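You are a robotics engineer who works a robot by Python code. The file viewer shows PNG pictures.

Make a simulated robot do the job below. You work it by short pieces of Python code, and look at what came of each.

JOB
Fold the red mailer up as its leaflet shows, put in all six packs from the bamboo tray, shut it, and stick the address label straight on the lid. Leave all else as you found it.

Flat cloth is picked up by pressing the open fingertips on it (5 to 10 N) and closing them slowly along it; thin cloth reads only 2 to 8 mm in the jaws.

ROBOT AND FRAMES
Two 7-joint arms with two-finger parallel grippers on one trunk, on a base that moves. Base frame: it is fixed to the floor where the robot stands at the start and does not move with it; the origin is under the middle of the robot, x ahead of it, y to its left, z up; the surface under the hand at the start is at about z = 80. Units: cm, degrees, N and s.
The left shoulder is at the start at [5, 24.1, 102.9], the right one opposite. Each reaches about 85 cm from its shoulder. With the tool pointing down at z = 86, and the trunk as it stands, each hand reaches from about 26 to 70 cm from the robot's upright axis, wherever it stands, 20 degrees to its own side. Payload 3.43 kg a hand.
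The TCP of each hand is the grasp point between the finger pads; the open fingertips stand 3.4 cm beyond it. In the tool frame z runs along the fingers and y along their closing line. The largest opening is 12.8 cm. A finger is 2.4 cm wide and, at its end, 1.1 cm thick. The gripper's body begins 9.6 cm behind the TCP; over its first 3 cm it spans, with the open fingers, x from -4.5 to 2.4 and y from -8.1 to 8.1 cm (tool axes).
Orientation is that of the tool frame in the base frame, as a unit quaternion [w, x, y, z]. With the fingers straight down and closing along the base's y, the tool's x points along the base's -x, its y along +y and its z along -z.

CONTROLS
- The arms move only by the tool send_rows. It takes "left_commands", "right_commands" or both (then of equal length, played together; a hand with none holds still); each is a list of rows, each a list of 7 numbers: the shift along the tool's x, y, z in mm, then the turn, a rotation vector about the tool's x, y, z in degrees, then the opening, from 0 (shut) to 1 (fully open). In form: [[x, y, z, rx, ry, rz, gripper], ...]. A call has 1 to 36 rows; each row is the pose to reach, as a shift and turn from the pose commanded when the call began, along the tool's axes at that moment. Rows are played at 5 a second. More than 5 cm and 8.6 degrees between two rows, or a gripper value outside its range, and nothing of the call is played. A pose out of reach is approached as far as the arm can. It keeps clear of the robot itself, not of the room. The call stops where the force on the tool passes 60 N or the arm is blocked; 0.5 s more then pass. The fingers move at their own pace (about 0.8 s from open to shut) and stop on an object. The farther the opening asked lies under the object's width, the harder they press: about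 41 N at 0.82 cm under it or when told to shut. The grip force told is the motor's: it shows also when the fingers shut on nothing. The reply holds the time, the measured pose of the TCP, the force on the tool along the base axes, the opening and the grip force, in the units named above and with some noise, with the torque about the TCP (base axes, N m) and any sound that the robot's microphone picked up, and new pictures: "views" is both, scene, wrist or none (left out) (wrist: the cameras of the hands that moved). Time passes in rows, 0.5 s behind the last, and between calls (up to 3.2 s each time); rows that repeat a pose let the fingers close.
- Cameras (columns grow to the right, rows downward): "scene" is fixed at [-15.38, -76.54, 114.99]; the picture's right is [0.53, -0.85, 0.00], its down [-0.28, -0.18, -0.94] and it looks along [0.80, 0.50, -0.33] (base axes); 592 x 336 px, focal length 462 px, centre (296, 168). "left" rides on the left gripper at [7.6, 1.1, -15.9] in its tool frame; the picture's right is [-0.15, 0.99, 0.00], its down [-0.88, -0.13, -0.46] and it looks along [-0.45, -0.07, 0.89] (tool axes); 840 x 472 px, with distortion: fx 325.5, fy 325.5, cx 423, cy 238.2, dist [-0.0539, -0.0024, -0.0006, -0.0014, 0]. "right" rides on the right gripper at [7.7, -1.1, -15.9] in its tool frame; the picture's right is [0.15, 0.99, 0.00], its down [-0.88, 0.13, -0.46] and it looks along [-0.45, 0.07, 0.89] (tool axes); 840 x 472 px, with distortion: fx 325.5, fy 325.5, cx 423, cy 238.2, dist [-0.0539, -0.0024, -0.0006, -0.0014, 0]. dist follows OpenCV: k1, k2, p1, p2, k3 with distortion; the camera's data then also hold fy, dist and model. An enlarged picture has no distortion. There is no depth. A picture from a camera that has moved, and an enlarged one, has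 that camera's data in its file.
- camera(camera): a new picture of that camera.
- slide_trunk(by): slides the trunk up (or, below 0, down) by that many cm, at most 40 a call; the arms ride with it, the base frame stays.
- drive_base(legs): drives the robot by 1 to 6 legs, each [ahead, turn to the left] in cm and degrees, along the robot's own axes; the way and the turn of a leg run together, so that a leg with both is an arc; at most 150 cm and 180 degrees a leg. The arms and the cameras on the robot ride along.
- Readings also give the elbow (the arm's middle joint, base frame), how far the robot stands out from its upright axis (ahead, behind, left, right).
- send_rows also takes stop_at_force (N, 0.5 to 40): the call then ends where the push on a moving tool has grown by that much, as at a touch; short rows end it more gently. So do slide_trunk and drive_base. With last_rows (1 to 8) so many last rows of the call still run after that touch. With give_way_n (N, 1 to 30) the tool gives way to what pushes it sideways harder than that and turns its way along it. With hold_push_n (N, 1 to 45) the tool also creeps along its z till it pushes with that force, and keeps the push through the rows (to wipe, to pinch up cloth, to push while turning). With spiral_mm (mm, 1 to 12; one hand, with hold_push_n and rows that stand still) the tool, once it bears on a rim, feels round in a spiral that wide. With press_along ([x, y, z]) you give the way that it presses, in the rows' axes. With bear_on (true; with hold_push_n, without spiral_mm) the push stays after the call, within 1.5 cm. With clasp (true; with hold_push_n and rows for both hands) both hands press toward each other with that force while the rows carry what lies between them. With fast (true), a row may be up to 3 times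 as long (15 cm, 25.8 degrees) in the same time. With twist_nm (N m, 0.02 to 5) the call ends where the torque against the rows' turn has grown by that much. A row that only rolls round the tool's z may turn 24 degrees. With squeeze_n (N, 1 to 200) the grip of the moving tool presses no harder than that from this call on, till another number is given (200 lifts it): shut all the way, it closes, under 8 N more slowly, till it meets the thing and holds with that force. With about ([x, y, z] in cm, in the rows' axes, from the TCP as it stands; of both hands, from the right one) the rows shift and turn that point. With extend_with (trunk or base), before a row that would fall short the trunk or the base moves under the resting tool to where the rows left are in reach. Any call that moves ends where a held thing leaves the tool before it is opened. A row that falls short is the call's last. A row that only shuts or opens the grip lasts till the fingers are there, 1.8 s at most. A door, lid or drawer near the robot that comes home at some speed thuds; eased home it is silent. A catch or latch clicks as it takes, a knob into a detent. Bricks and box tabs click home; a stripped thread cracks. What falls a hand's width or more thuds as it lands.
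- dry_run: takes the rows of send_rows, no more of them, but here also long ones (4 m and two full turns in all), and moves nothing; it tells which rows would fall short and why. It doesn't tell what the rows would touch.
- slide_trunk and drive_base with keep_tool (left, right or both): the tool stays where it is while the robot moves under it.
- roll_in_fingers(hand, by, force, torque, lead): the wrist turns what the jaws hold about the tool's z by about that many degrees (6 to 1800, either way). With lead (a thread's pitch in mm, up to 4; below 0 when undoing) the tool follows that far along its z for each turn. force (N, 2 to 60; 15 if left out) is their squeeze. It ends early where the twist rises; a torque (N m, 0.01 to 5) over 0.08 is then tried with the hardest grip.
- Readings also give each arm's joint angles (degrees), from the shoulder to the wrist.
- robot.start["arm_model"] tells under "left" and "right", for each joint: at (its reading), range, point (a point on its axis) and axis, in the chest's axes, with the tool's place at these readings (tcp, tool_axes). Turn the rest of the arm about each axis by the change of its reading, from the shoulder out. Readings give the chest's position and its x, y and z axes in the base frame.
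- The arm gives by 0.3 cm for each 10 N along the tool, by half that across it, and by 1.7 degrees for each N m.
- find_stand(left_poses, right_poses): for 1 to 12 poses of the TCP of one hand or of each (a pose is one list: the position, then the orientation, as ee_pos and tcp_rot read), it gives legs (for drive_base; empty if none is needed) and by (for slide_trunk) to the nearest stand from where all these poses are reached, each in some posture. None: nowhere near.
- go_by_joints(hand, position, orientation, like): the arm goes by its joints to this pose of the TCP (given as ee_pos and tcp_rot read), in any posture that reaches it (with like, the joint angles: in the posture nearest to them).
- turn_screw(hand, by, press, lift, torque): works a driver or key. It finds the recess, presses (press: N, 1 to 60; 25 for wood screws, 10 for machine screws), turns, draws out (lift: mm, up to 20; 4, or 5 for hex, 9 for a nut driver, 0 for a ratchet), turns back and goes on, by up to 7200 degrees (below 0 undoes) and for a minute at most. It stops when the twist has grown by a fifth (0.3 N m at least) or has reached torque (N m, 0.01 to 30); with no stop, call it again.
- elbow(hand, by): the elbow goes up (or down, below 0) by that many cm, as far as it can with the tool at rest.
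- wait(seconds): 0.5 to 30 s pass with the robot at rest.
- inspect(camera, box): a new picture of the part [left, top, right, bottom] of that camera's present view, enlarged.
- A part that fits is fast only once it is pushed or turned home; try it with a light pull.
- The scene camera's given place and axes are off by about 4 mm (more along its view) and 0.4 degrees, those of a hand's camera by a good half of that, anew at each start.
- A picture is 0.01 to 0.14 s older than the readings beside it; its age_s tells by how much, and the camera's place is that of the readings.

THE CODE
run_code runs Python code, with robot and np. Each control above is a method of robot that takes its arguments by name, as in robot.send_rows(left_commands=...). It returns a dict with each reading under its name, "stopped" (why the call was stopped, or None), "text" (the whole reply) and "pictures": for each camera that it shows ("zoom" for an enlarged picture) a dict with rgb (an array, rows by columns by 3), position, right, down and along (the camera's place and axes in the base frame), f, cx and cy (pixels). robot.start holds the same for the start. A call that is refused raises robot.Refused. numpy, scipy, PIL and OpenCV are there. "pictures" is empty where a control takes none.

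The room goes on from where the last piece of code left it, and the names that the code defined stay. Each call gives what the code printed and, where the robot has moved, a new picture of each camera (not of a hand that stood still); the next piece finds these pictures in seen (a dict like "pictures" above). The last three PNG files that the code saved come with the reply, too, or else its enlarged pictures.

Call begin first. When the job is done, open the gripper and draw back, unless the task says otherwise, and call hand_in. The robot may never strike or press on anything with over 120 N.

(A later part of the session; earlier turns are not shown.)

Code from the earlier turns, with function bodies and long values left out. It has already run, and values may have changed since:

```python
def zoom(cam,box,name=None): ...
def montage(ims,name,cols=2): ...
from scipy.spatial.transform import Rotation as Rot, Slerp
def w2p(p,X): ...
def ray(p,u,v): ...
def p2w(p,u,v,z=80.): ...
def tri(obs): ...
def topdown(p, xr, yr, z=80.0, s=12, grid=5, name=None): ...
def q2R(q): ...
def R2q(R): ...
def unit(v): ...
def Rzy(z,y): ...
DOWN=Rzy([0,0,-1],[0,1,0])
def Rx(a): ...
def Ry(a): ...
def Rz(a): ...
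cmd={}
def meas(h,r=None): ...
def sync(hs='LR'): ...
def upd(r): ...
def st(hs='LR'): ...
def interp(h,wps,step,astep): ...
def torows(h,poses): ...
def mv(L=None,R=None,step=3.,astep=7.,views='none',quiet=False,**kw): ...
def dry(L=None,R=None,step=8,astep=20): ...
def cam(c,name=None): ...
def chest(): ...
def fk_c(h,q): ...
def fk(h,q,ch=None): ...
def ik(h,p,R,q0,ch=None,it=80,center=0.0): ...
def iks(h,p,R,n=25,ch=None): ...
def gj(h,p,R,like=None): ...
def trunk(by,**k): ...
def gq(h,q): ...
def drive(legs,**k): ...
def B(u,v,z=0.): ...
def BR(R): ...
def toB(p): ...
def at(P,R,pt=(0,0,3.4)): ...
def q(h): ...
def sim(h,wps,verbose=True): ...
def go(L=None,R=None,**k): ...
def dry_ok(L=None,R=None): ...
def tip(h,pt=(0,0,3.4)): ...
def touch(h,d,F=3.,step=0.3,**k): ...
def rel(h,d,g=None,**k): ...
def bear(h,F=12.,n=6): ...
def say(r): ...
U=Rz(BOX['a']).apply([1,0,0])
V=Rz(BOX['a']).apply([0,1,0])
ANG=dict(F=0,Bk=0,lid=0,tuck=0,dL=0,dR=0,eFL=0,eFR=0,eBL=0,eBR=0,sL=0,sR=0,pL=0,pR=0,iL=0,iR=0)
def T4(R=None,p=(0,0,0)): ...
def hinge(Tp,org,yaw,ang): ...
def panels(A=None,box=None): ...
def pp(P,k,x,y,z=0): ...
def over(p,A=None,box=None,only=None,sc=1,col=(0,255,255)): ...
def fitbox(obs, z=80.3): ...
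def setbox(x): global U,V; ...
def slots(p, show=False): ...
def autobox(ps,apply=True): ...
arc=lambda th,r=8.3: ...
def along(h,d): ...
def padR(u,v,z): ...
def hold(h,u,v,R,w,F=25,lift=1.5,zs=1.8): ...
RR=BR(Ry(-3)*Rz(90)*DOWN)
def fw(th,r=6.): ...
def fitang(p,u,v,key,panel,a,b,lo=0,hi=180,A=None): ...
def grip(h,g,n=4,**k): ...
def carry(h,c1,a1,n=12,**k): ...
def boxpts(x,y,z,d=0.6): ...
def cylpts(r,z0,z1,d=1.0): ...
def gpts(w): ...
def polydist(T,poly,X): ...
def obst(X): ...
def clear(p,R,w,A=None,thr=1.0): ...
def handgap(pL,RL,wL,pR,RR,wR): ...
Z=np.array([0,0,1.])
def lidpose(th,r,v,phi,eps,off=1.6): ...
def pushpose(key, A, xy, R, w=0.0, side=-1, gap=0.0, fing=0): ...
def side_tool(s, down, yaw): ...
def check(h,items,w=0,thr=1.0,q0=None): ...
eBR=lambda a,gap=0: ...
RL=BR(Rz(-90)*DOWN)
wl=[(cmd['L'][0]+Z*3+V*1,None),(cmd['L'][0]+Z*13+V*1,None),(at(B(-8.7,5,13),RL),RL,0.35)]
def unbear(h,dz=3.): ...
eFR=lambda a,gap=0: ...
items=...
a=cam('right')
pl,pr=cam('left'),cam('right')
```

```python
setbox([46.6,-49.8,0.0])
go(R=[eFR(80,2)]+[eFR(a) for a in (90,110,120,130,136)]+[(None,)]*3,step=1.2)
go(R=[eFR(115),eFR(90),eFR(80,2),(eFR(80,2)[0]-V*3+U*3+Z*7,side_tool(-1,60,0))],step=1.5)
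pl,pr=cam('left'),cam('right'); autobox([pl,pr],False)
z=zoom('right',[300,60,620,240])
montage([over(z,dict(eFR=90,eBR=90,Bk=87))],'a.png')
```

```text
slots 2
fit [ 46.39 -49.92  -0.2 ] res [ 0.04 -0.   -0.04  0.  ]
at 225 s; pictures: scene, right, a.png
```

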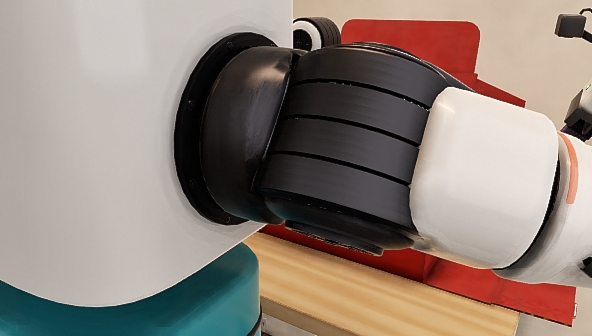

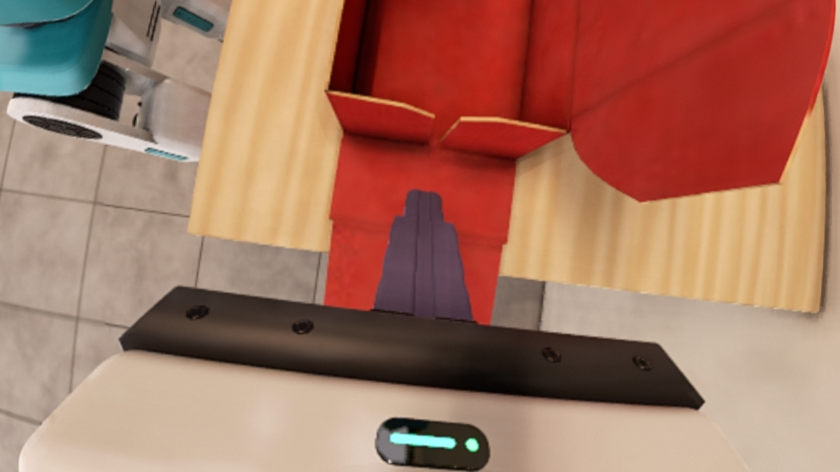

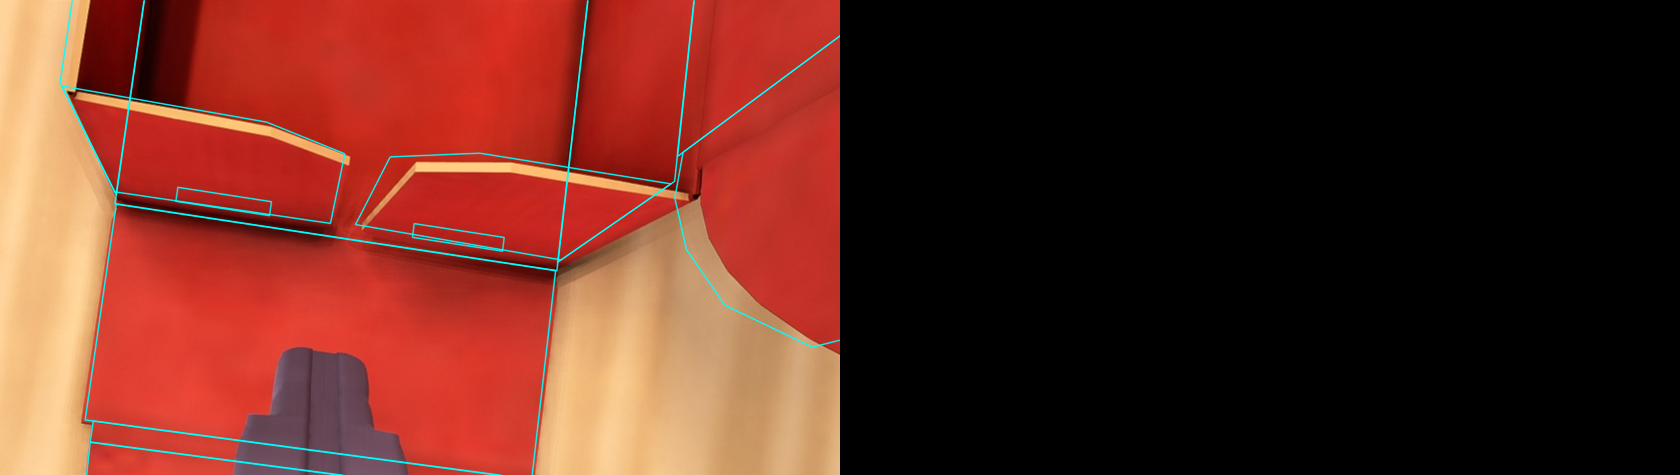

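```python
ANG.update(eFR=88,eBR=88,Bk=83,lid=-5,dR=5)
setbox([46.5,-49.95,-0.1])
grip('L',0.35); 
go(L=[(cmd['L'][0]+Z*9,None),(at(B(-10,22,14),side_tool(1,50,10)),side_tool(1,50,10),0)])
RR=BR(Rz(90)*DOWN)
go(R=[(at(B(-8.8,-12,15),RR),RR,0.35),(at(B(-8.8,-5,12),RR),RR,0.35)])
pl,pr=cam('left'),cam('right'); autobox([pl,pr])
montage([over(pl),over(pr)],'a.png'); st()
```

```text
DRY FAIL 21 left hand would fall short: row 19, 20, 21 (row 19: joint 7 at its end (1 is at the shoulder); short by 0.4 cm and 4.0 degrees; another posture of the arm reaches the last pose; with extend_with the robot looks for a place from which the rows are in reach)
Traceback (most recent call last):
  File "code52", line 5, in <module>
    go(L=[(cmd['L'][0]+Z*9,None),(at(B(-10,22,14),side_tool(1,50,10)),side_tool(1,50,10),0)])
    ~~^^^^^^^^^^^^^^^^^^^^^^^^^^^^^^^^^^^^^^^^^^^^^^^^^^^^^^^^^^^^^^^^^^^^^^^^^^^^^^^^^^^^^^^
  File "code18", line 3, in go
    r=dry_ok(L,R)
  File "code18", line 20, in dry_ok
    print('DRY FAIL',n,r['text']); raise RuntimeError('dry fail')
                                   ^^^^^^^^^^^^^^^^^^^^^^^^^^^^^^
RuntimeError: dry fail
at 226 s; pictures: scene, left
```

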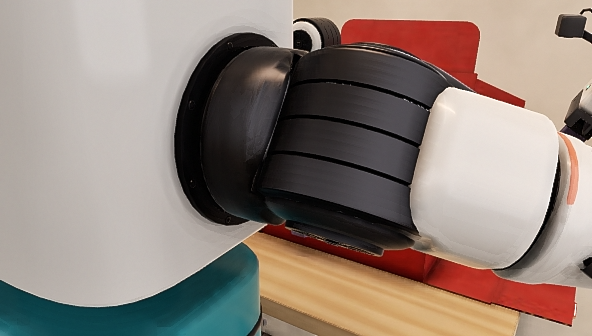

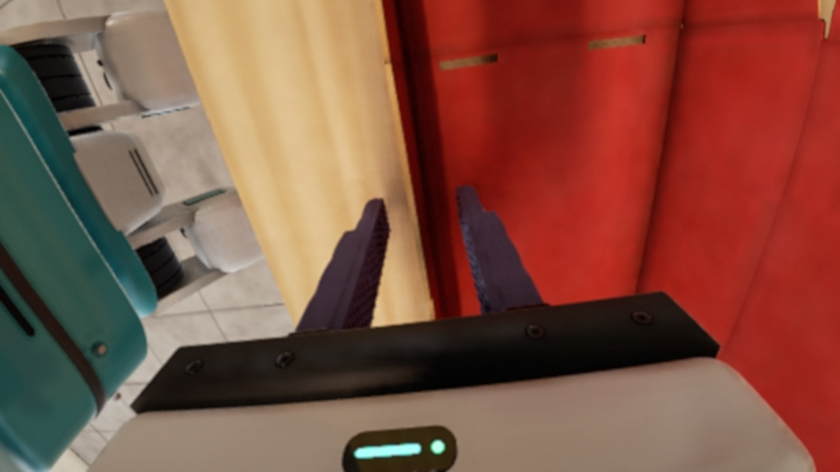

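```python
sync()
go(L=[(cmd['L'][0]+Z*10,None),([37,-27,102],None,0),([37,-25,102],Rz(-20)*DOWN),([38,-23,101],Rx(-25)*Rz(40)*DOWN),([38,-23,100],side_tool(1,45,12))])
RR=BR(Rz(90)*DOWN)
go(R=[([38,-72,102],Rx(15)*Rz(-30)*DOWN),([37,-70,102],Rz(30)*DOWN),([37,-64,101],RR,0.35),(at(B(-8.8,-5,12),RR),RR,0.35)])
pl,pr=cam('left'),cam('right'); autobox([pl,pr])
montage([over(pl),over(pr)],'a.png'); st()
```

```text
DRY FAIL 29 left hand would fall short: row 28, 29 (row 28: joint 7 at its end (1 is at the shoulder); short by 0.0 cm and 33.0 degrees; another posture of the arm reaches the last pose; with extend_with the robot looks for a place from which the rows are in reach)
Traceback (most recent call last):
  File "code53", line 3, in <module>
    go(L=[(cmd['L'][0]+Z*10,None),([37,-27,102],None,0),([37,-25,102],Rz(-20)*DOWN),([38,-23,101],Rx(-25)*Rz(40)*DOWN),([38,-23,100],side_tool(1,45,12))])
    ~~^^^^^^^^^^^^^^^^^^^^^^^^^^^^^^^^^^^^^^^^^^^^^^^^^^^^^^^^^^^^^^^^^^^^^^^^^^^^^^^^^^^^^^^^^^^^^^^^^^^^^^^^^^^^^^^^^^^^^^^^^^^^^^^^^^^^^^^^^^^^^^^^^^^^
  File "code18", line 3, in go
    r=dry_ok(L,R)
  File "code18", line 20, in dry_ok
    print('DRY FAIL',n,r['text']); raise RuntimeError('dry fail')
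                                   ^^^^^^^^^^^^^^^^^^^^^^^^^^^^^^
RuntimeError: dry fail
at 226 s; pictures: scene
```

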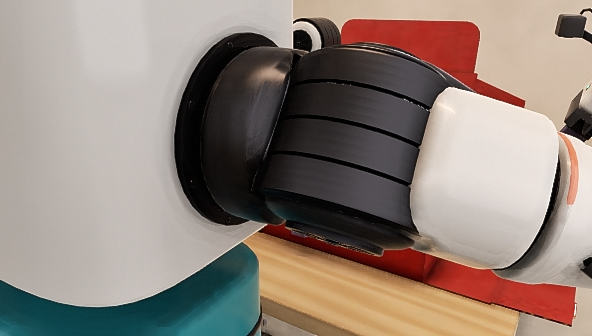

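```python
def side2(s,down,yaw): return side_tool(s,down,yaw)*Rz(180)
go(L=[(cmd['L'][0]+Z*10,None),([38,-24,99],side2(1,50,12),0)])
RR=BR(Rz(90)*DOWN)
go(R=[([38,-72,102],Rx(15)*Rz(-30)*DOWN),([37,-70,102],Rz(30)*DOWN),([37,-64,101],RR,0.35),(at(B(-8.8,-5,12),RR),RR,0.35)])
pl,pr=cam('left'),cam('right'); autobox([pl,pr])
montage([over(pl),over(pr)],'a.png'); st()
```

```text
DRY FAIL 23 right hand would fall short: row 20, 21, 22, 23 (row 20: joint 3, 7 at its end (1 is at the shoulder); short by 0.4 cm and 142.0 degrees; another posture of the arm reaches the last pose; with extend_with the robot looks for a place from which the rows are in reach)
Traceback (most recent call last):
  File "code54", line 5, in <module>
    go(R=[([38,-72,102],Rx(15)*Rz(-30)*DOWN),([37,-70,102],Rz(30)*DOWN),([37,-64,101],RR,0.35),(at(B(-8.8,-5,12),RR),RR,0.35)])
    ~~^^^^^^^^^^^^^^^^^^^^^^^^^^^^^^^^^^^^^^^^^^^^^^^^^^^^^^^^^^^^^^^^^^^^^^^^^^^^^^^^^^^^^^^^^^^^^^^^^^^^^^^^^^^^^^^^^^^^^^^^^
  File "code18", line 3, in go
    r=dry_ok(L,R)
  File "code18", line 20, in dry_ok
    print('DRY FAIL',n,r['text']); raise RuntimeError('dry fail')
                                   ^^^^^^^^^^^^^^^^^^^^^^^^^^^^^^
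RuntimeError: dry fail
at 229 s; pictures: scene, left
```

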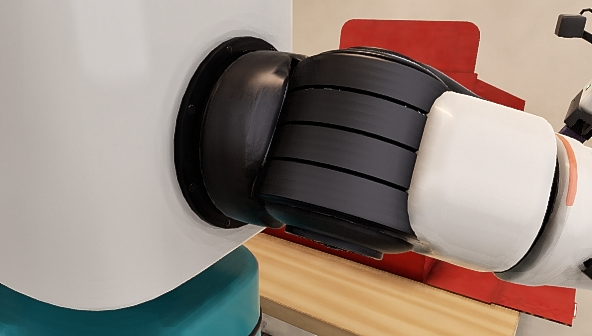

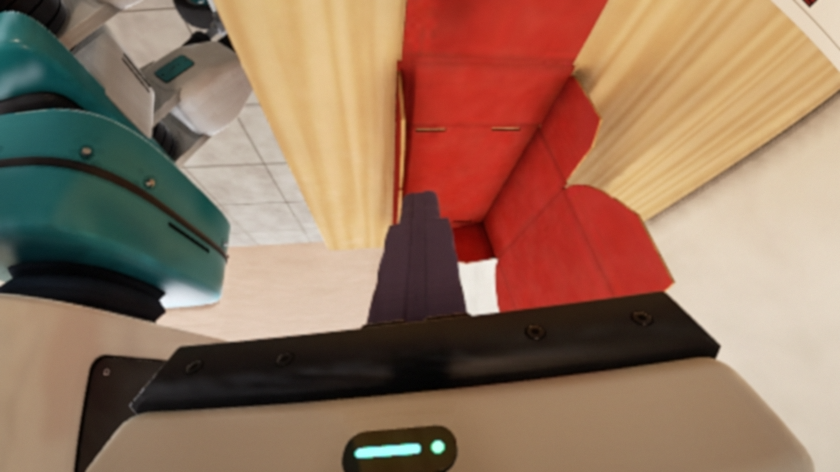

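```python
st()
def gjlike(h,p,R,like,chk=True):
    qq,e,m=ik(h,p,R,like,center=0.2); q0=q(h); print('target',np.round(qq),'err',round(e,2),'margin',round(m))
    assert e<0.3
    bad=False
    for s in np.linspace(0,1,11):
        t,Rm,pts=fk(h,q0+(qq-q0)*s); c=clear(t,Rot.from_matrix(Rm),cmd[h][2]*12.8,thr=2.5)
        o='L' if h=='R' else 'R'; g=handgap(t,Rot.from_matrix(Rm),cmd[h][2]*12.8,*meas(o),cmd[o][2]*12.8)
        if c or g<5: print(round(s,1),t,c,g); bad=True
    if bad and chk: raise RuntimeError('path not clear')
    return gj(h,p,R,qq)
gjlike('R',[37,-66,101],RR,[110,40,-100,110,100,-95,0]); st('R')
go(R=[(at(B(-8.8,-5,12),RR),RR,0.35)])
pl,pr=cam('left'),cam('right'); autobox([pl,pr])
montage([over(pl),over(pr)],'a.png'); st()
```

```text
L p [ 37.91 -23.87  99.14] z [ 0.14 -0.64 -0.76] y [0.98 0.21 0.  ] F [-0.6, -0.4, -0.6] T [0.02, -0.03, 0.05] w 0.01 g 29.4 J [92.8, 76.6, -73.7, 123.1, 121.8, -70.2, -31.8] el [13.65, 10.91, 108.55]
R p [ 46.   -72.53  94.01] z [ 0.    0.5  -0.86] y [ 1. -0. -0.] F [-0.7, 0.6, -0.7] T [0.01, 0.04, 0.01] w 0.0 g 30.8 J [57.4, 60.2, -32.1, 95.1, 103.2, -104.1, 124.6] el [20.98, -93.12, 100.29]
target [ 123.   56.  -96.  116.  117. -101.  -26.] err 0.0 margin 14
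R p [ 37.04 -66.   100.96] z [-0. -0. -1.] y [-1.  0.  0.] F [0.5, 0.1, -0.5] T [-0.01, 0.0, 0.02] w 0.0 g 31.3 J [125.1, 55.7, -97.9, 116.6, 117.1, -100.1, -27.1] el [21.89, -90.92, 118.39]
slots 1
L p [ 37.89 -23.9   99.16] z [ 0.14 -0.63 -0.76] y [0.98 0.2  0.  ] F [-0.7, 0.3, -0.7] T [0.01, -0.01, 0.02] w 0.01 g 29.8 J [93.0, 76.5, -74.1, 123.2, 121.6, -70.2, -31.7] el [13.63, 10.98, 108.89]
R p [ 37.57 -54.88  95.51] z [ 0.  0. -1.] y [-1.  0. -0.] F [0.2, -0.2, 0.3] T [0.02, 0.02, 0.0] w 4.4 g 0.0 J [117.8, 36.8, -99.3, 115.6, 113.2, -87.7, -12.5] el [29.61, -83.9, 119.75]
at 234 s; pictures: scene, right, a.png
```

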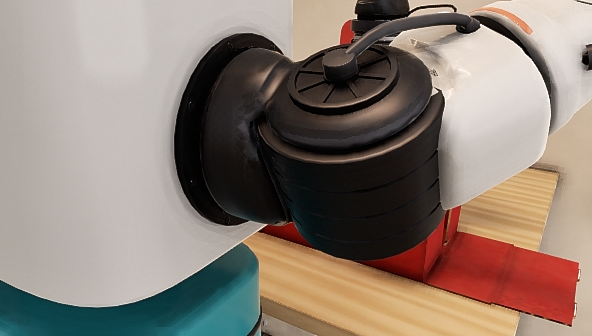

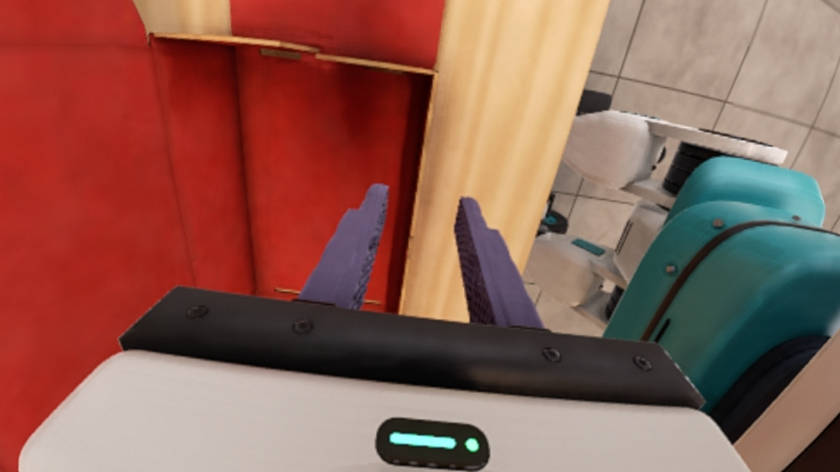

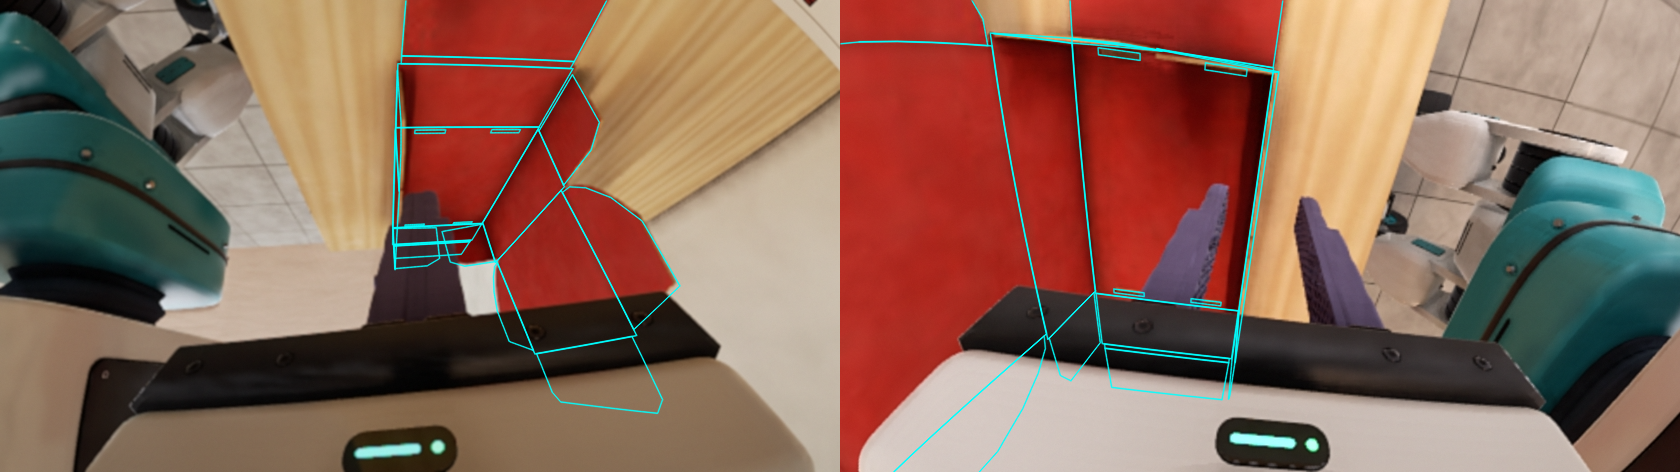

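```python
ANG.update(F=90,eFR=91)
go(R=[(at(B(-8.8,-4,3.5),RR),RR,0.35)],step=2)
grip('R',0,n=6,squeeze_n=45); st('R')
carry('R',(44,-50),0,n=4)
pl,pr=cam('left'),cam('right'); autobox([pl,pr])
eBL=lambda a,gap=0: pushpose('eBL',dict(eBL=a),(6,-3.8),side2(1,33,np.interp(a,[0,60,135],[5,5,8])),gap=gap)
eFL=lambda a,gap=0: pushpose('eFL',dict(eFL=a),(6,3.8),side2(1,48,np.interp(a,[0,60,135],[12,8,0])),gap=gap)
items=[(eBL(0,2),dict(eBL=0))]+[(eBL(a),dict(eBL=a)) for a in (0,20,45,70,90,110,133)]
check('L',items,thr=2)
items=[(eFL(0,2),dict(eFL=0))]+[(eFL(a),dict(eFL=a)) for a in (0,20,45,70,90,110,133)]
check('L',items,thr=2)
print(handgap(*eFL(133),0,*meas('R'),0))
montage([over(pl),over(pr)],'a.png')
```

```text
R p [ 37.81 -53.89  87.1 ] z [ 0.  0. -1.] y [-1.  0. -0.] F [0.9, 1.0, 0.4] T [0.01, -0.04, -0.04] w 0.26 g 40.9 J [109.7, 35.0, -105.8, 118.7, 102.2, -78.7, -8.6] el [31.21, -82.81, 116.02]
slots 1
{'eBL': 0} [12.44 19.    3.66] [ 53.  38. -42.  73. 108. -77. -67.] 0.0 38 [25.85 -0.51 93.61] | f-/eBL:0.6 body/leaflet:0.3
{'eBL': 0} [10.46 19.    3.91] [ 49.  40. -38.  80. 106. -77. -64.] 0.0 38 [24.34  0.23 92.49] | f+/eBL:0.5 f-/eBL:0.0
{'eBL': 20} [ 8.51 19.16  4.15] [ 45.  42. -36.  86. 106. -77. -62.] 0.0 38 [22.85  1.35 92.13] | f+/eBL:1.0 f-/eBL:0.0
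{'eBL': 45} [ 5.99 18.33  4.46] [ 42.  45. -35.  93. 105. -74. -58.] 0.0 41 [21.23  2.38 91.73] | f+/eBL:0.7 f-/eBL:0.0
{'eBL': 70} [ 3.96 16.28  4.7 ] [ 40.  45. -35. 100. 103. -71. -53.] 0.0 44 [20.39  2.67 91.31] | f+/eBL:0.4 f-/eBL:0.0
{'eBL': 90} [ 3.16 13.97  4.8 ] [ 40.  45. -36. 104. 100. -68. -48.] 0.0 40 [20.59  2.29 90.99] | f+/eBL:0.0 f-/eBL:0.0
{'eBL': 110} [ 3.16 11.92  4.8 ] [ 41.  43. -39. 105.  98. -66. -45.] 0.0 39 [21.31  1.58 90.8 ] | f+/eBL:0.0 f-/eBL:0.1
{'eBL': 133} [3.89 9.84 4.71] [ 43.  40. -42. 104.  95. -64. -42.] 0.0 40 [22.49  0.47 90.66] | f+/eBL:0.0 f-/eBL:0.5 body/dL:0.4
{'eFL': 0} [-12.11  19.     4.1 ] [ 61.  80. -69. 141.  98. -50. -25.] 0.0 3 [ 11.16  11.49 104.88] | f+/eFL:1.8
{'eFL': 0} [-10.11  19.     4.1 ] [ 54.  76. -60. 137.  98. -53. -25.] 0.0 7 [ 12.48  11.   103.24] | f+/eFL:0.0 f-/eFL:1.0
{'eFL': 20} [-8.1  19.19  4.1 ] [ 51.  72. -55. 132.  99. -58. -29.] 0.0 12 [ 13.83  10.34 101.6 ] | f+/eFL:0.0 f-/eFL:0.8
{'eFL': 45} [-5.52 18.35  4.1 ] [ 51.  66. -53. 126.  99. -62. -31.] 0.0 18 [16.47  8.9  99.58] | f+/eFL:0.0 f-/eFL:0.5
{'eFL': 70} [-3.46 16.29  4.1 ] [ 54.  59. -55. 121.  97. -65. -31.] 0.0 23 [19.59  6.98 98.31] | f+/eFL:0.0 f-/eFL:0.1
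{'eFL': 90} [-2.65 14.18  4.1 ] [ 57.  54. -57. 118.  96. -66. -31.] 0.0 26 [21.82  5.44 97.91] | f+/eFL:0.0 f-/eFL:0.0
{'eFL': 110} [-2.52 12.31  4.1 ] [ 59.  50. -60. 116.  96. -67. -31.] 0.0 28 [23.43  4.17 97.76] | f+/eFL:0.3 f-/eFL:0.0
{'eFL': 133} [-3.17 10.08  4.1 ] [ 61.  47. -62. 115.  95. -67. -31.] 0.0 29 [24.91  2.85 97.63] | f+/eFL:0.7 f-/eFL:0.0
12.5
at 239 s; pictures: scene, right, a.png
```

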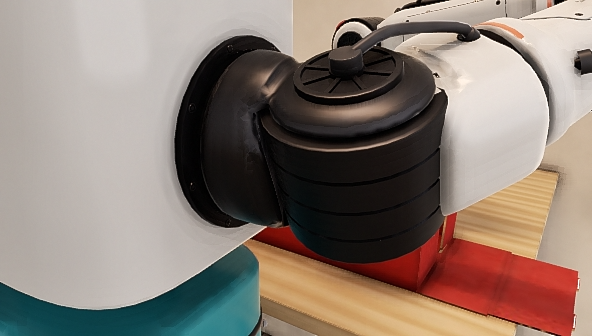

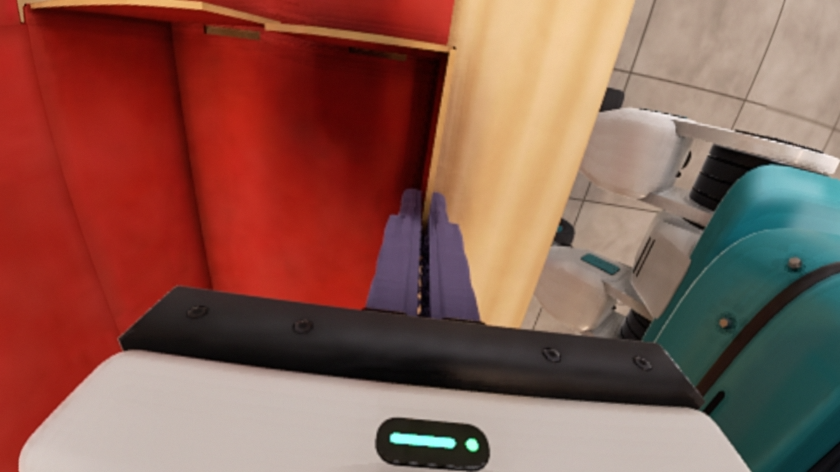

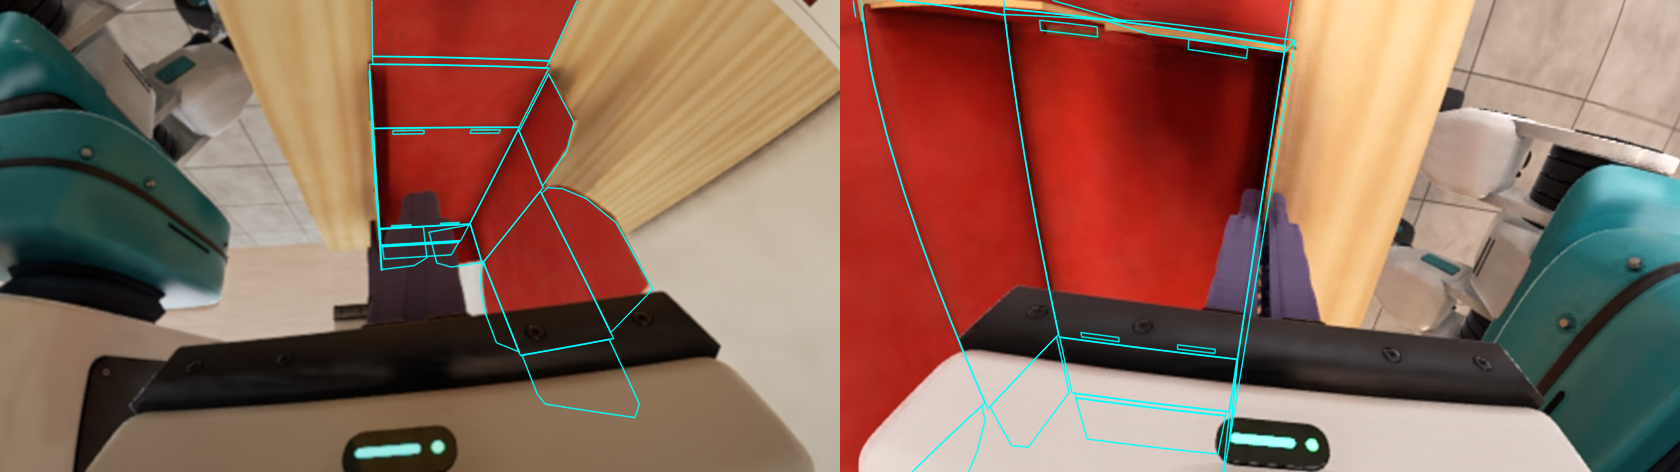

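```python
eBL=lambda a,gap=0: pushpose('eBL',dict(eBL=a),(np.interp(a,[0,45],[6.6,6]),-3.8),side2(1,np.interp(a,[0,90,133],[42,33,28]),np.interp(a,[0,60,135],[18,10,8])),gap=gap)
R0=eBL(0)[1]
app=[(at(B(3,25,8),R0),R0),(at(B(11.6,23.3,4.2),R0),R0),eBL(0,1.9)]
for w_ in interp('L',app,1.5,7): 
    c=clear(w_[0],w_[1],0,thr=2.5)
    if c: print(toB(w_[0]+w_[1].apply([0,0,3.4])),c)
items=[(eBL(a),dict(eBL=a)) for a in (0,20,45,70,90,110,133)]
check('L',items,thr=2.5)
```

```text
[ 7.91 24.03  5.83] f+/eBL:2.4 f-/eBL:2.4
[ 9.14 23.79  5.29] f+/eBL:1.8 f-/eBL:1.7
[10.37 23.54  4.74] f+/eBL:1.9 f-/eBL:1.2
[11.6 23.3  4.2] f-/eBL:1.6
[11.85 22.07  4.02] f+/eBL:2.4 f-/eBL:1.3
[12.11 20.83  3.85] f+/eBL:2.2 f-/eBL:1.1
[12.36 19.6   3.67] f+/eBL:2.0 f-/eBL:0.3
{'eBL': 0} [10.48 19.6   3.9 ] [ 58.  51. -56.  95. 101. -61. -42.] 0.0 49 [23.03  4.44 97.64] | f+/eBL:0.2 f-/eBL:0.0
{'eBL': 20} [ 8.32 19.45  4.17] [ 50.  50. -45.  98. 100. -66. -44.] 0.0 46 [21.54  4.35 95.17] | f+/eBL:1.0 f-/eBL:0.0
{'eBL': 45} [ 6.02 18.37  4.45] [ 44.  50. -40. 101. 101. -67. -46.] 0.0 43 [20.46  4.16 93.55] | f+/eBL:0.8 f-/eBL:0.0
{'eBL': 70} [ 3.99 16.35  4.7 ] [ 40.  48. -37. 105. 100. -67. -46.] 0.0 39 [19.79  3.71 92.17] | f+/eBL:0.4 f-/eBL:0.0
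{'eBL': 90} [ 3.16 14.02  4.8 ] [ 38.  46. -36. 107.  98. -66. -45.] 0.0 37 [19.84  2.83 91.  ] | f+/eBL:0.1 f-/eBL:0.0
{'eBL': 110} [ 3.19 11.86  4.8 ] [ 37.  43. -36. 106.  97. -64. -45.] 0.0 38 [20.27  1.5  89.76] | f+/eBL:0.0 f-/eBL:0.1
{'eBL': 133} [3.95 9.78 4.71] [ 36.  38. -36. 104.  96. -64. -47.] 0.0 40 [20.96 -0.32 88.44] | f+/eBL:0.0 f-/eBL:0.5 body/dL:1.2
at 239 s; pictures: none, as the robot has not moved
```

```python
go(L=app,step=2)
go(L=[eBL(a) for a in (0,20,45,70,90,110,120,130)]+[(None,)]*3,step=1.2); st(); a=cam('left')
go(L=[eBL(110),eBL(90),eBL(80,2),(eBL(80,2)[0]+V*3-U*4+Z*8,side2(1,50,8))],step=1.5)
b=cam('left')
go(L=[(eFL(0,1.8)[0]+Z*7+V*1,side2(1,52,4)),(eFL(0,1.8)[0],side2(1,50,6))],step=2)
go(L=[eFL(a) for a in (0,20,45,70,90,110,120,133)]+[(None,)]*3,step=1.2); c=cam('left')
go(L=[eFL(110),eFL(90),eFL(80,2),(eFL(80,2)[0]+V*1+U*3+Z*8,side2(1,65,0))],step=1.5)
pl,pr=cam('left'),cam('right'); autobox([pl,pr],False)
montage([over(a,dict(eBL=130)),over(b,dict(eBL=90)),over(c,dict(eBL=90,eFL=133)),over(pl,dict(eBL=90,eFL=90))],'a.png')
```

```text
L p [ 47.39 -36.93  86.52] z [ 0.12 -0.87 -0.47] y [0.99 0.14 0.01] F [0.2, 1.2, 0.2] T [0.02, -0.01, 0.03] w 0.01 g 29.6 J [67.0, 52.9, -79.0, 103.6, 124.2, -39.4, -59.1] el [23.54, 4.9, 100.35]
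R p [ 35.14 -54.06  87.04] z [ 0.  0. -1.] y [-1.  0.  0.] F [0.1, -1.2, 3.6] T [0.01, 0.01, -0.03] w 0.26 g 41.1 J [111.0, 35.6, -106.3, 123.8, 102.3, -77.6, -4.4] el [31.11, -83.47, 116.62]
slots 1
at 259 s; pictures: scene, left, a.png
```

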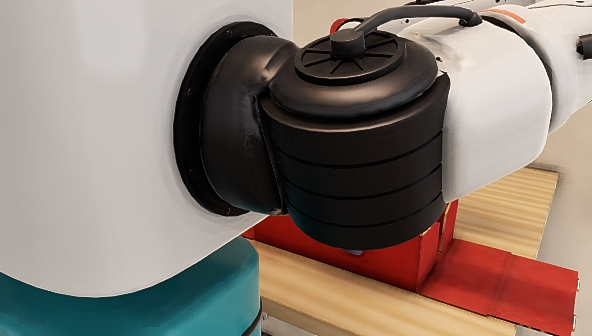

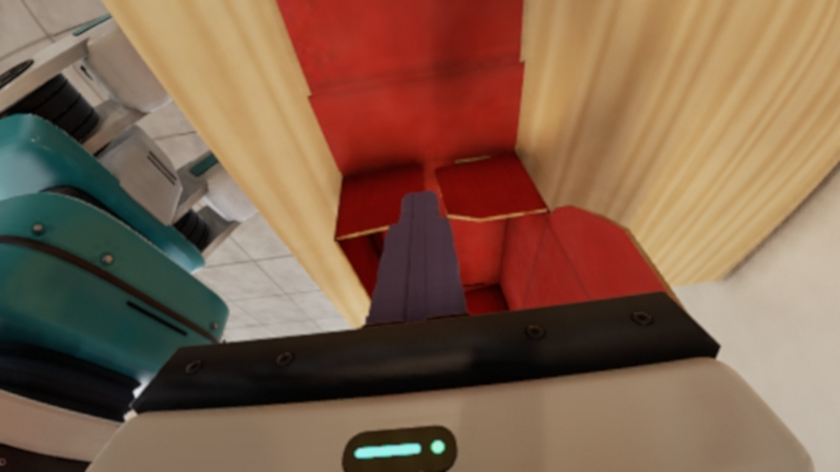

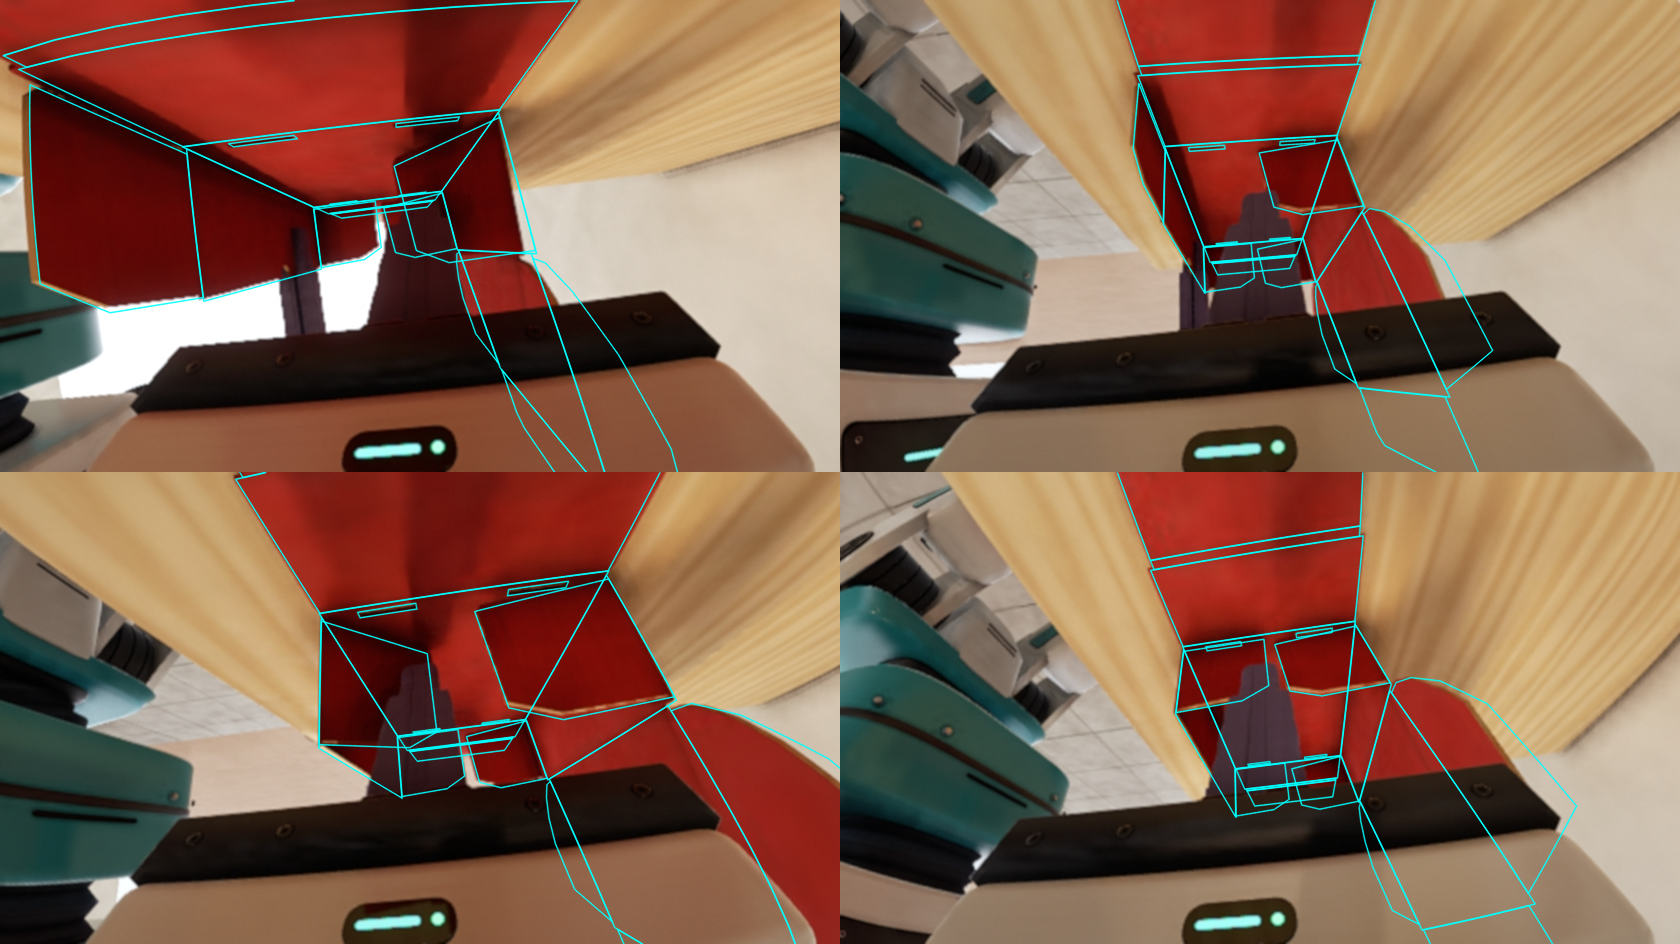

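```python
ANG.update(eFL=89,eBL=90,Bk=84,lid=0)
grip('R',0.35)
go(R=[(cmd['R'][0]+Z*10,None),([38,-70,101],None)])
RL=BR(Rz(-90)*DOWN)
go(L=[(at(B(-8.8,14,14),RL),RL,0.35),(at(B(-8.8,6,12),RL),RL,0.35)])
pl,pr=cam('left'),cam('right'); autobox([pl,pr])
montage([over(pl),over(pr)],'a.png'); st()
```

```text
slots 0
L p [ 35.12 -44.03  95.28] z [-0. -0. -1.] y [ 1. -0.  0.] F [0.4, 0.0, 0.2] T [-0.03, -0.01, 0.01] w 4.44 g 0.1 J [107.3, 11.8, -87.7, 104.4, 107.7, -91.2, 1.9] el [34.31, -13.89, 117.55]
R p [ 37.93 -69.88 101.06] z [ 0. -0. -1.] y [-1.  0. -0.] F [0.1, 0.2, -0.5] T [0.01, 0.01, 0.01] w 4.44 g 0.1 J [123.8, 61.3, -98.1, 115.2, 113.9, -102.5, -33.7] el [20.06, -93.15, 117.34]
at 265 s; pictures: scene, right, left, a.png
```

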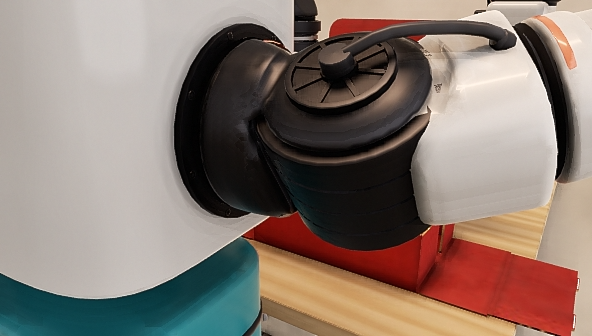

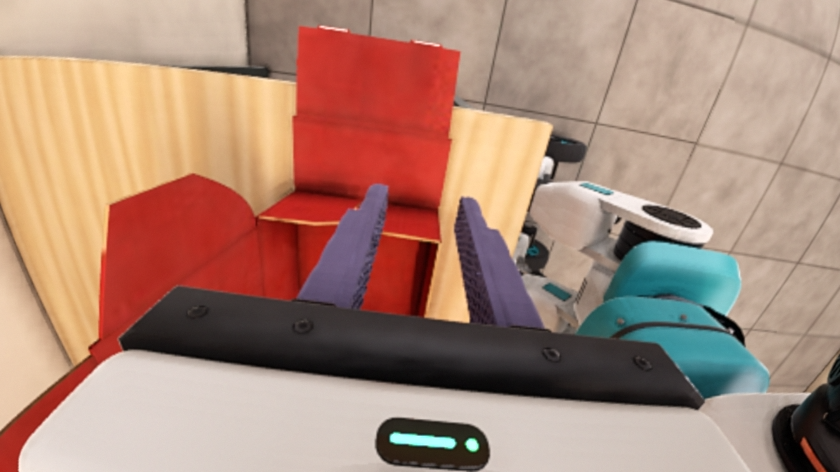

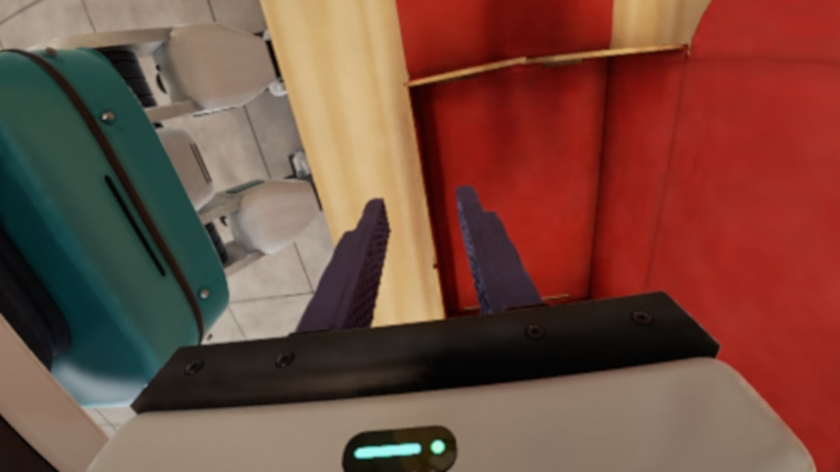

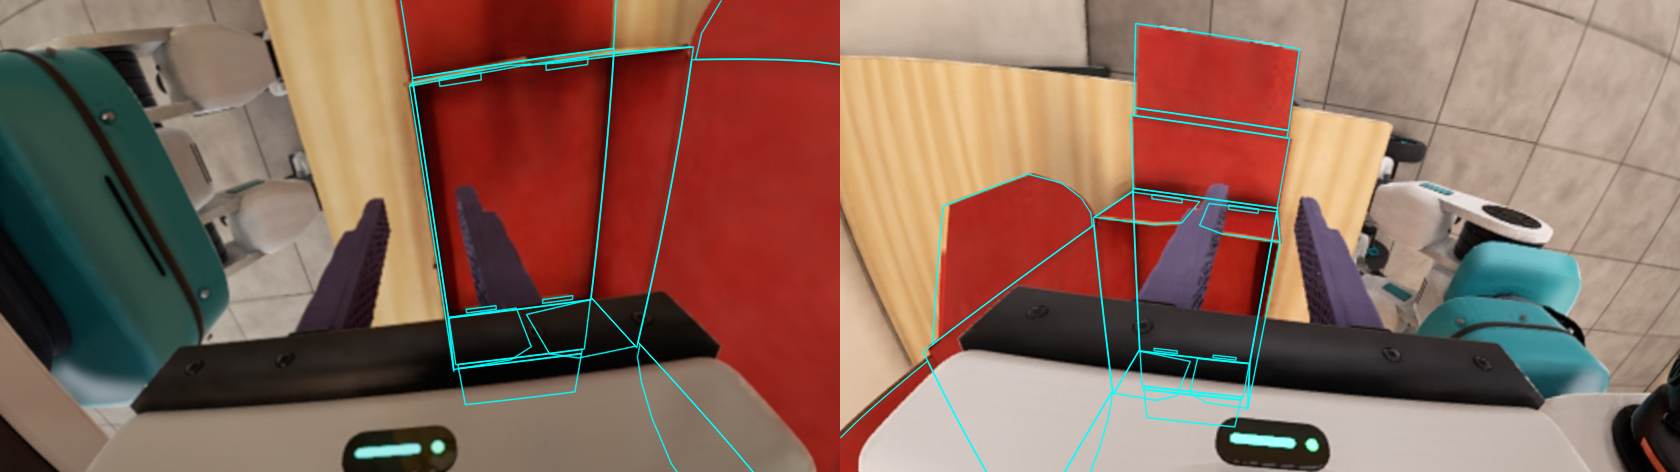

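```python
RL=BR(Rx(-15)*Rz(-90)*DOWN)
go(L=[(at(B(-8.8,7,12),RL),RL,0.35),(at(B(-8.8,6,3.5),RL),RL,0.35)],step=2)
grip('L',0,n=6,squeeze_n=45); st('L')
def sideR(s,tilt): return BR(Rx(-s*tilt)*DOWN)
def sidepose(s,sa,pa,ia,tilt,rho=5.,w=6.5,u=0.,gap=0.):
    n='L' if s>0 else 'R'
    A={'s'+n:sa,'p'+n:pa,'i'+n:ia}
    p,R=pushpose('i'+n,A,(rho,-s*u),sideR(s,tilt),w=w,fing=-s,gap=gap)
    return (p,R,w/12.8),A
R0=sideR(-1,55); FT=(0,3.8,3.4)
pre=[((at(B(0,-35,6),R0,FT),R0,6.5/12.8),{}),((at(B(0,-35,-5.5),R0,FT),R0,6.5/12.8),{}),((at(B(0,-27.8,-5),R0,FT),R0,6.5/12.8),{}),((at(B(0,-27.8,-2.4),R0,FT),R0,6.5/12.8),{})]
K=[(12,4,4,55),(25,8,8,55),(40,12,12,52),(55,16,16,48),(70,19,19,42),(88,20,20,35)]
items=pre+[sidepose(-1,*k) for k in K]+[sidepose(-1,88,30,30,20),sidepose(-1,86,45,45,5)]
check('R',[((a[0],a[1]),A) for a,A in items],w=6.5,thr=1.2,q0=[90,60,-70,100,110,-80,50])
print(handgap(*items[-1][0][:2],6.5,*meas('L'),0))
```

```text
L p [ 35.32 -43.04  86.77] z [ 0.   -0.26 -0.97] y [ 1. -0.  0.] F [-1.0, 0.6, 0.2] T [0.01, 0.02, 0.01] w 0.3 g 41.3 J [95.1, 25.5, -92.0, 117.3, 93.8, -72.9, 0.7] el [33.55, -6.67, 110.51]
{} [  0.   -37.18   2.89] [  53.   68.  -49.   46.  127. -107.  -19.] 0.0 8 [ 17.69 -95.   101.17] | 
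{} [  0.   -37.18  -8.61] [  49.   52.  -40.   22.  111. -108.  -36.] 0.0 7 [ 22.33 -90.6   96.11] | 
{} [  0.   -29.98  -8.11] [ 30.  59. -30.  56. 118. -95. -18.] 0.0 20 [ 16.17 -92.92  94.15] | f+/iR:1.2
{} [  0.   -29.98  -5.51] [ 30.  61. -29.  60. 120. -96. -15.] 0.0 19 [ 15.61 -93.69  95.24] | f+/iR:0.1
{'sR': 12, 'pR': 4, 'iR': 4} [  0.   -29.37   0.16] [ 31.  66. -27.  68. 124. -96.  -7.] 0.0 19 [ 14.69 -94.97  97.52] | f+/iR:0.0
{'sR': 25, 'pR': 8, 'iR': 8} [  0.   -27.99   3.85] [ 32.  69. -26.  74. 125. -96.  -1.] 0.0 19 [ 14.28 -95.51  98.68] | f+/iR:0.0
{'sR': 40, 'pR': 12, 'iR': 12} [  0.   -25.36   7.46] [ 36.  71. -27.  83. 126. -93.   8.] 0.0 22 [ 14.17 -96.02 100.29] | f+/iR:0.0
{'sR': 55, 'pR': 16, 'iR': 16} [  0.   -21.76   9.99] [ 44.  72. -33.  91. 124. -90.  18.] 0.0 25 [ 14.93 -96.12 101.64] | f+/iR:0.0
{'sR': 70, 'pR': 19, 'iR': 19} [  0.   -17.93  11.26] [ 58.  71. -45.  99. 120. -87.  28.] 0.0 28 [ 16.73 -95.81 103.25] | f+/iR:0.0
{'sR': 88, 'pR': 20, 'iR': 20} [  0.   -13.71  11.34] [ 73.  67. -59. 105. 115. -84.  39.] 0.0 31 [ 19.67 -94.78 105.08] | f+/iR:0.0
{'sR': 88, 'pR': 30, 'iR': 30} [  0.   -12.76  10.92] [ 94.  60. -80. 107. 109. -87.  50.] 0.0 28 [ 23.29 -92.77 109.61] | f+/iR:0.0
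{'sR': 86, 'pR': 45, 'iR': 45} [  0.   -12.22   9.41] [105.  50. -93. 108. 104. -91.  59.] 0.0 24 [ 27.   -89.22 113.4 ] | f+/iR:0.0
11.5
at 269 s; pictures: scene, left
```

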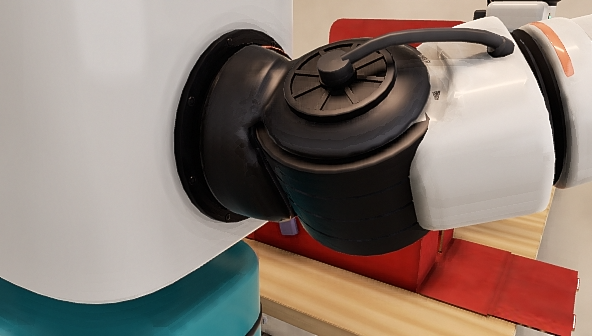

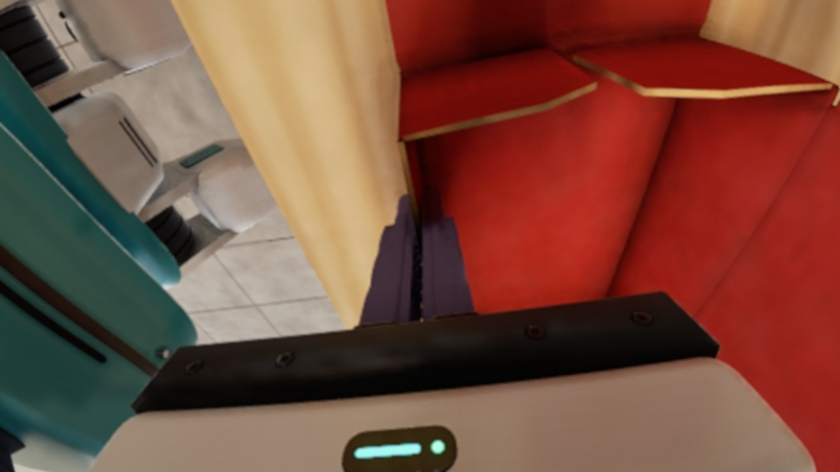

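```python
g65=6.5/12.8
go(R=[([42,-82,98],Rx(25)*Rz(40)*DOWN,g65)])
gjlike('R',at(B(0,-32.5,7),R0,FT),R0,[53,68,-49,50,127,-105,-15]); st('R')
go(R=[(at(B(0,-32.3,-2.0),R0,FT),R0,g65),(at(B(0,-28.2,-4.6),R0,FT),R0,g65),(at(B(0,-28,-2.6),R0,FT),R0,g65)],step=1.5); st()
pr=cam('right'); montage([over(pr)],'a.png')
```

```text
target [  47.   70.  -41.   56.  128. -104.  -12.] err 0.0 margin 11
R p [ 44.03 -87.48  85.87] z [ 0.    0.82 -0.57] y [-0.    0.57  0.82] F [0.4, 0.5, -0.6] T [0.0, -0.02, 0.0] w 6.44 g 0.1 J [47.9, 69.7, -43.1, 55.7, 128.4, -103.7, -12.8] el [16.21, -95.32, 101.15]
L p [ 35.33 -43.05  86.77] z [ 0.   -0.26 -0.97] y [ 1. -0.  0.] F [0.4, 0.3, -0.3] T [0.03, -0.02, -0.01] w 0.3 g 40.9 J [95.6, 25.4, -92.6, 117.4, 94.0, -72.4, 0.7] el [33.66, -7.03, 110.75]
R p [ 44.04 -83.15  76.18] z [-0.    0.82 -0.58] y [0.   0.58 0.82] F [-0.1, 0.0, 0.0] T [0.0, 0.01, 0.03] w 6.44 g 0.0 J [36.3, 64.4, -42.5, 58.4, 127.0, -92.4, -17.7] el [16.12, -94.38, 97.07]
at 277 s; pictures: scene, right, a.png
```

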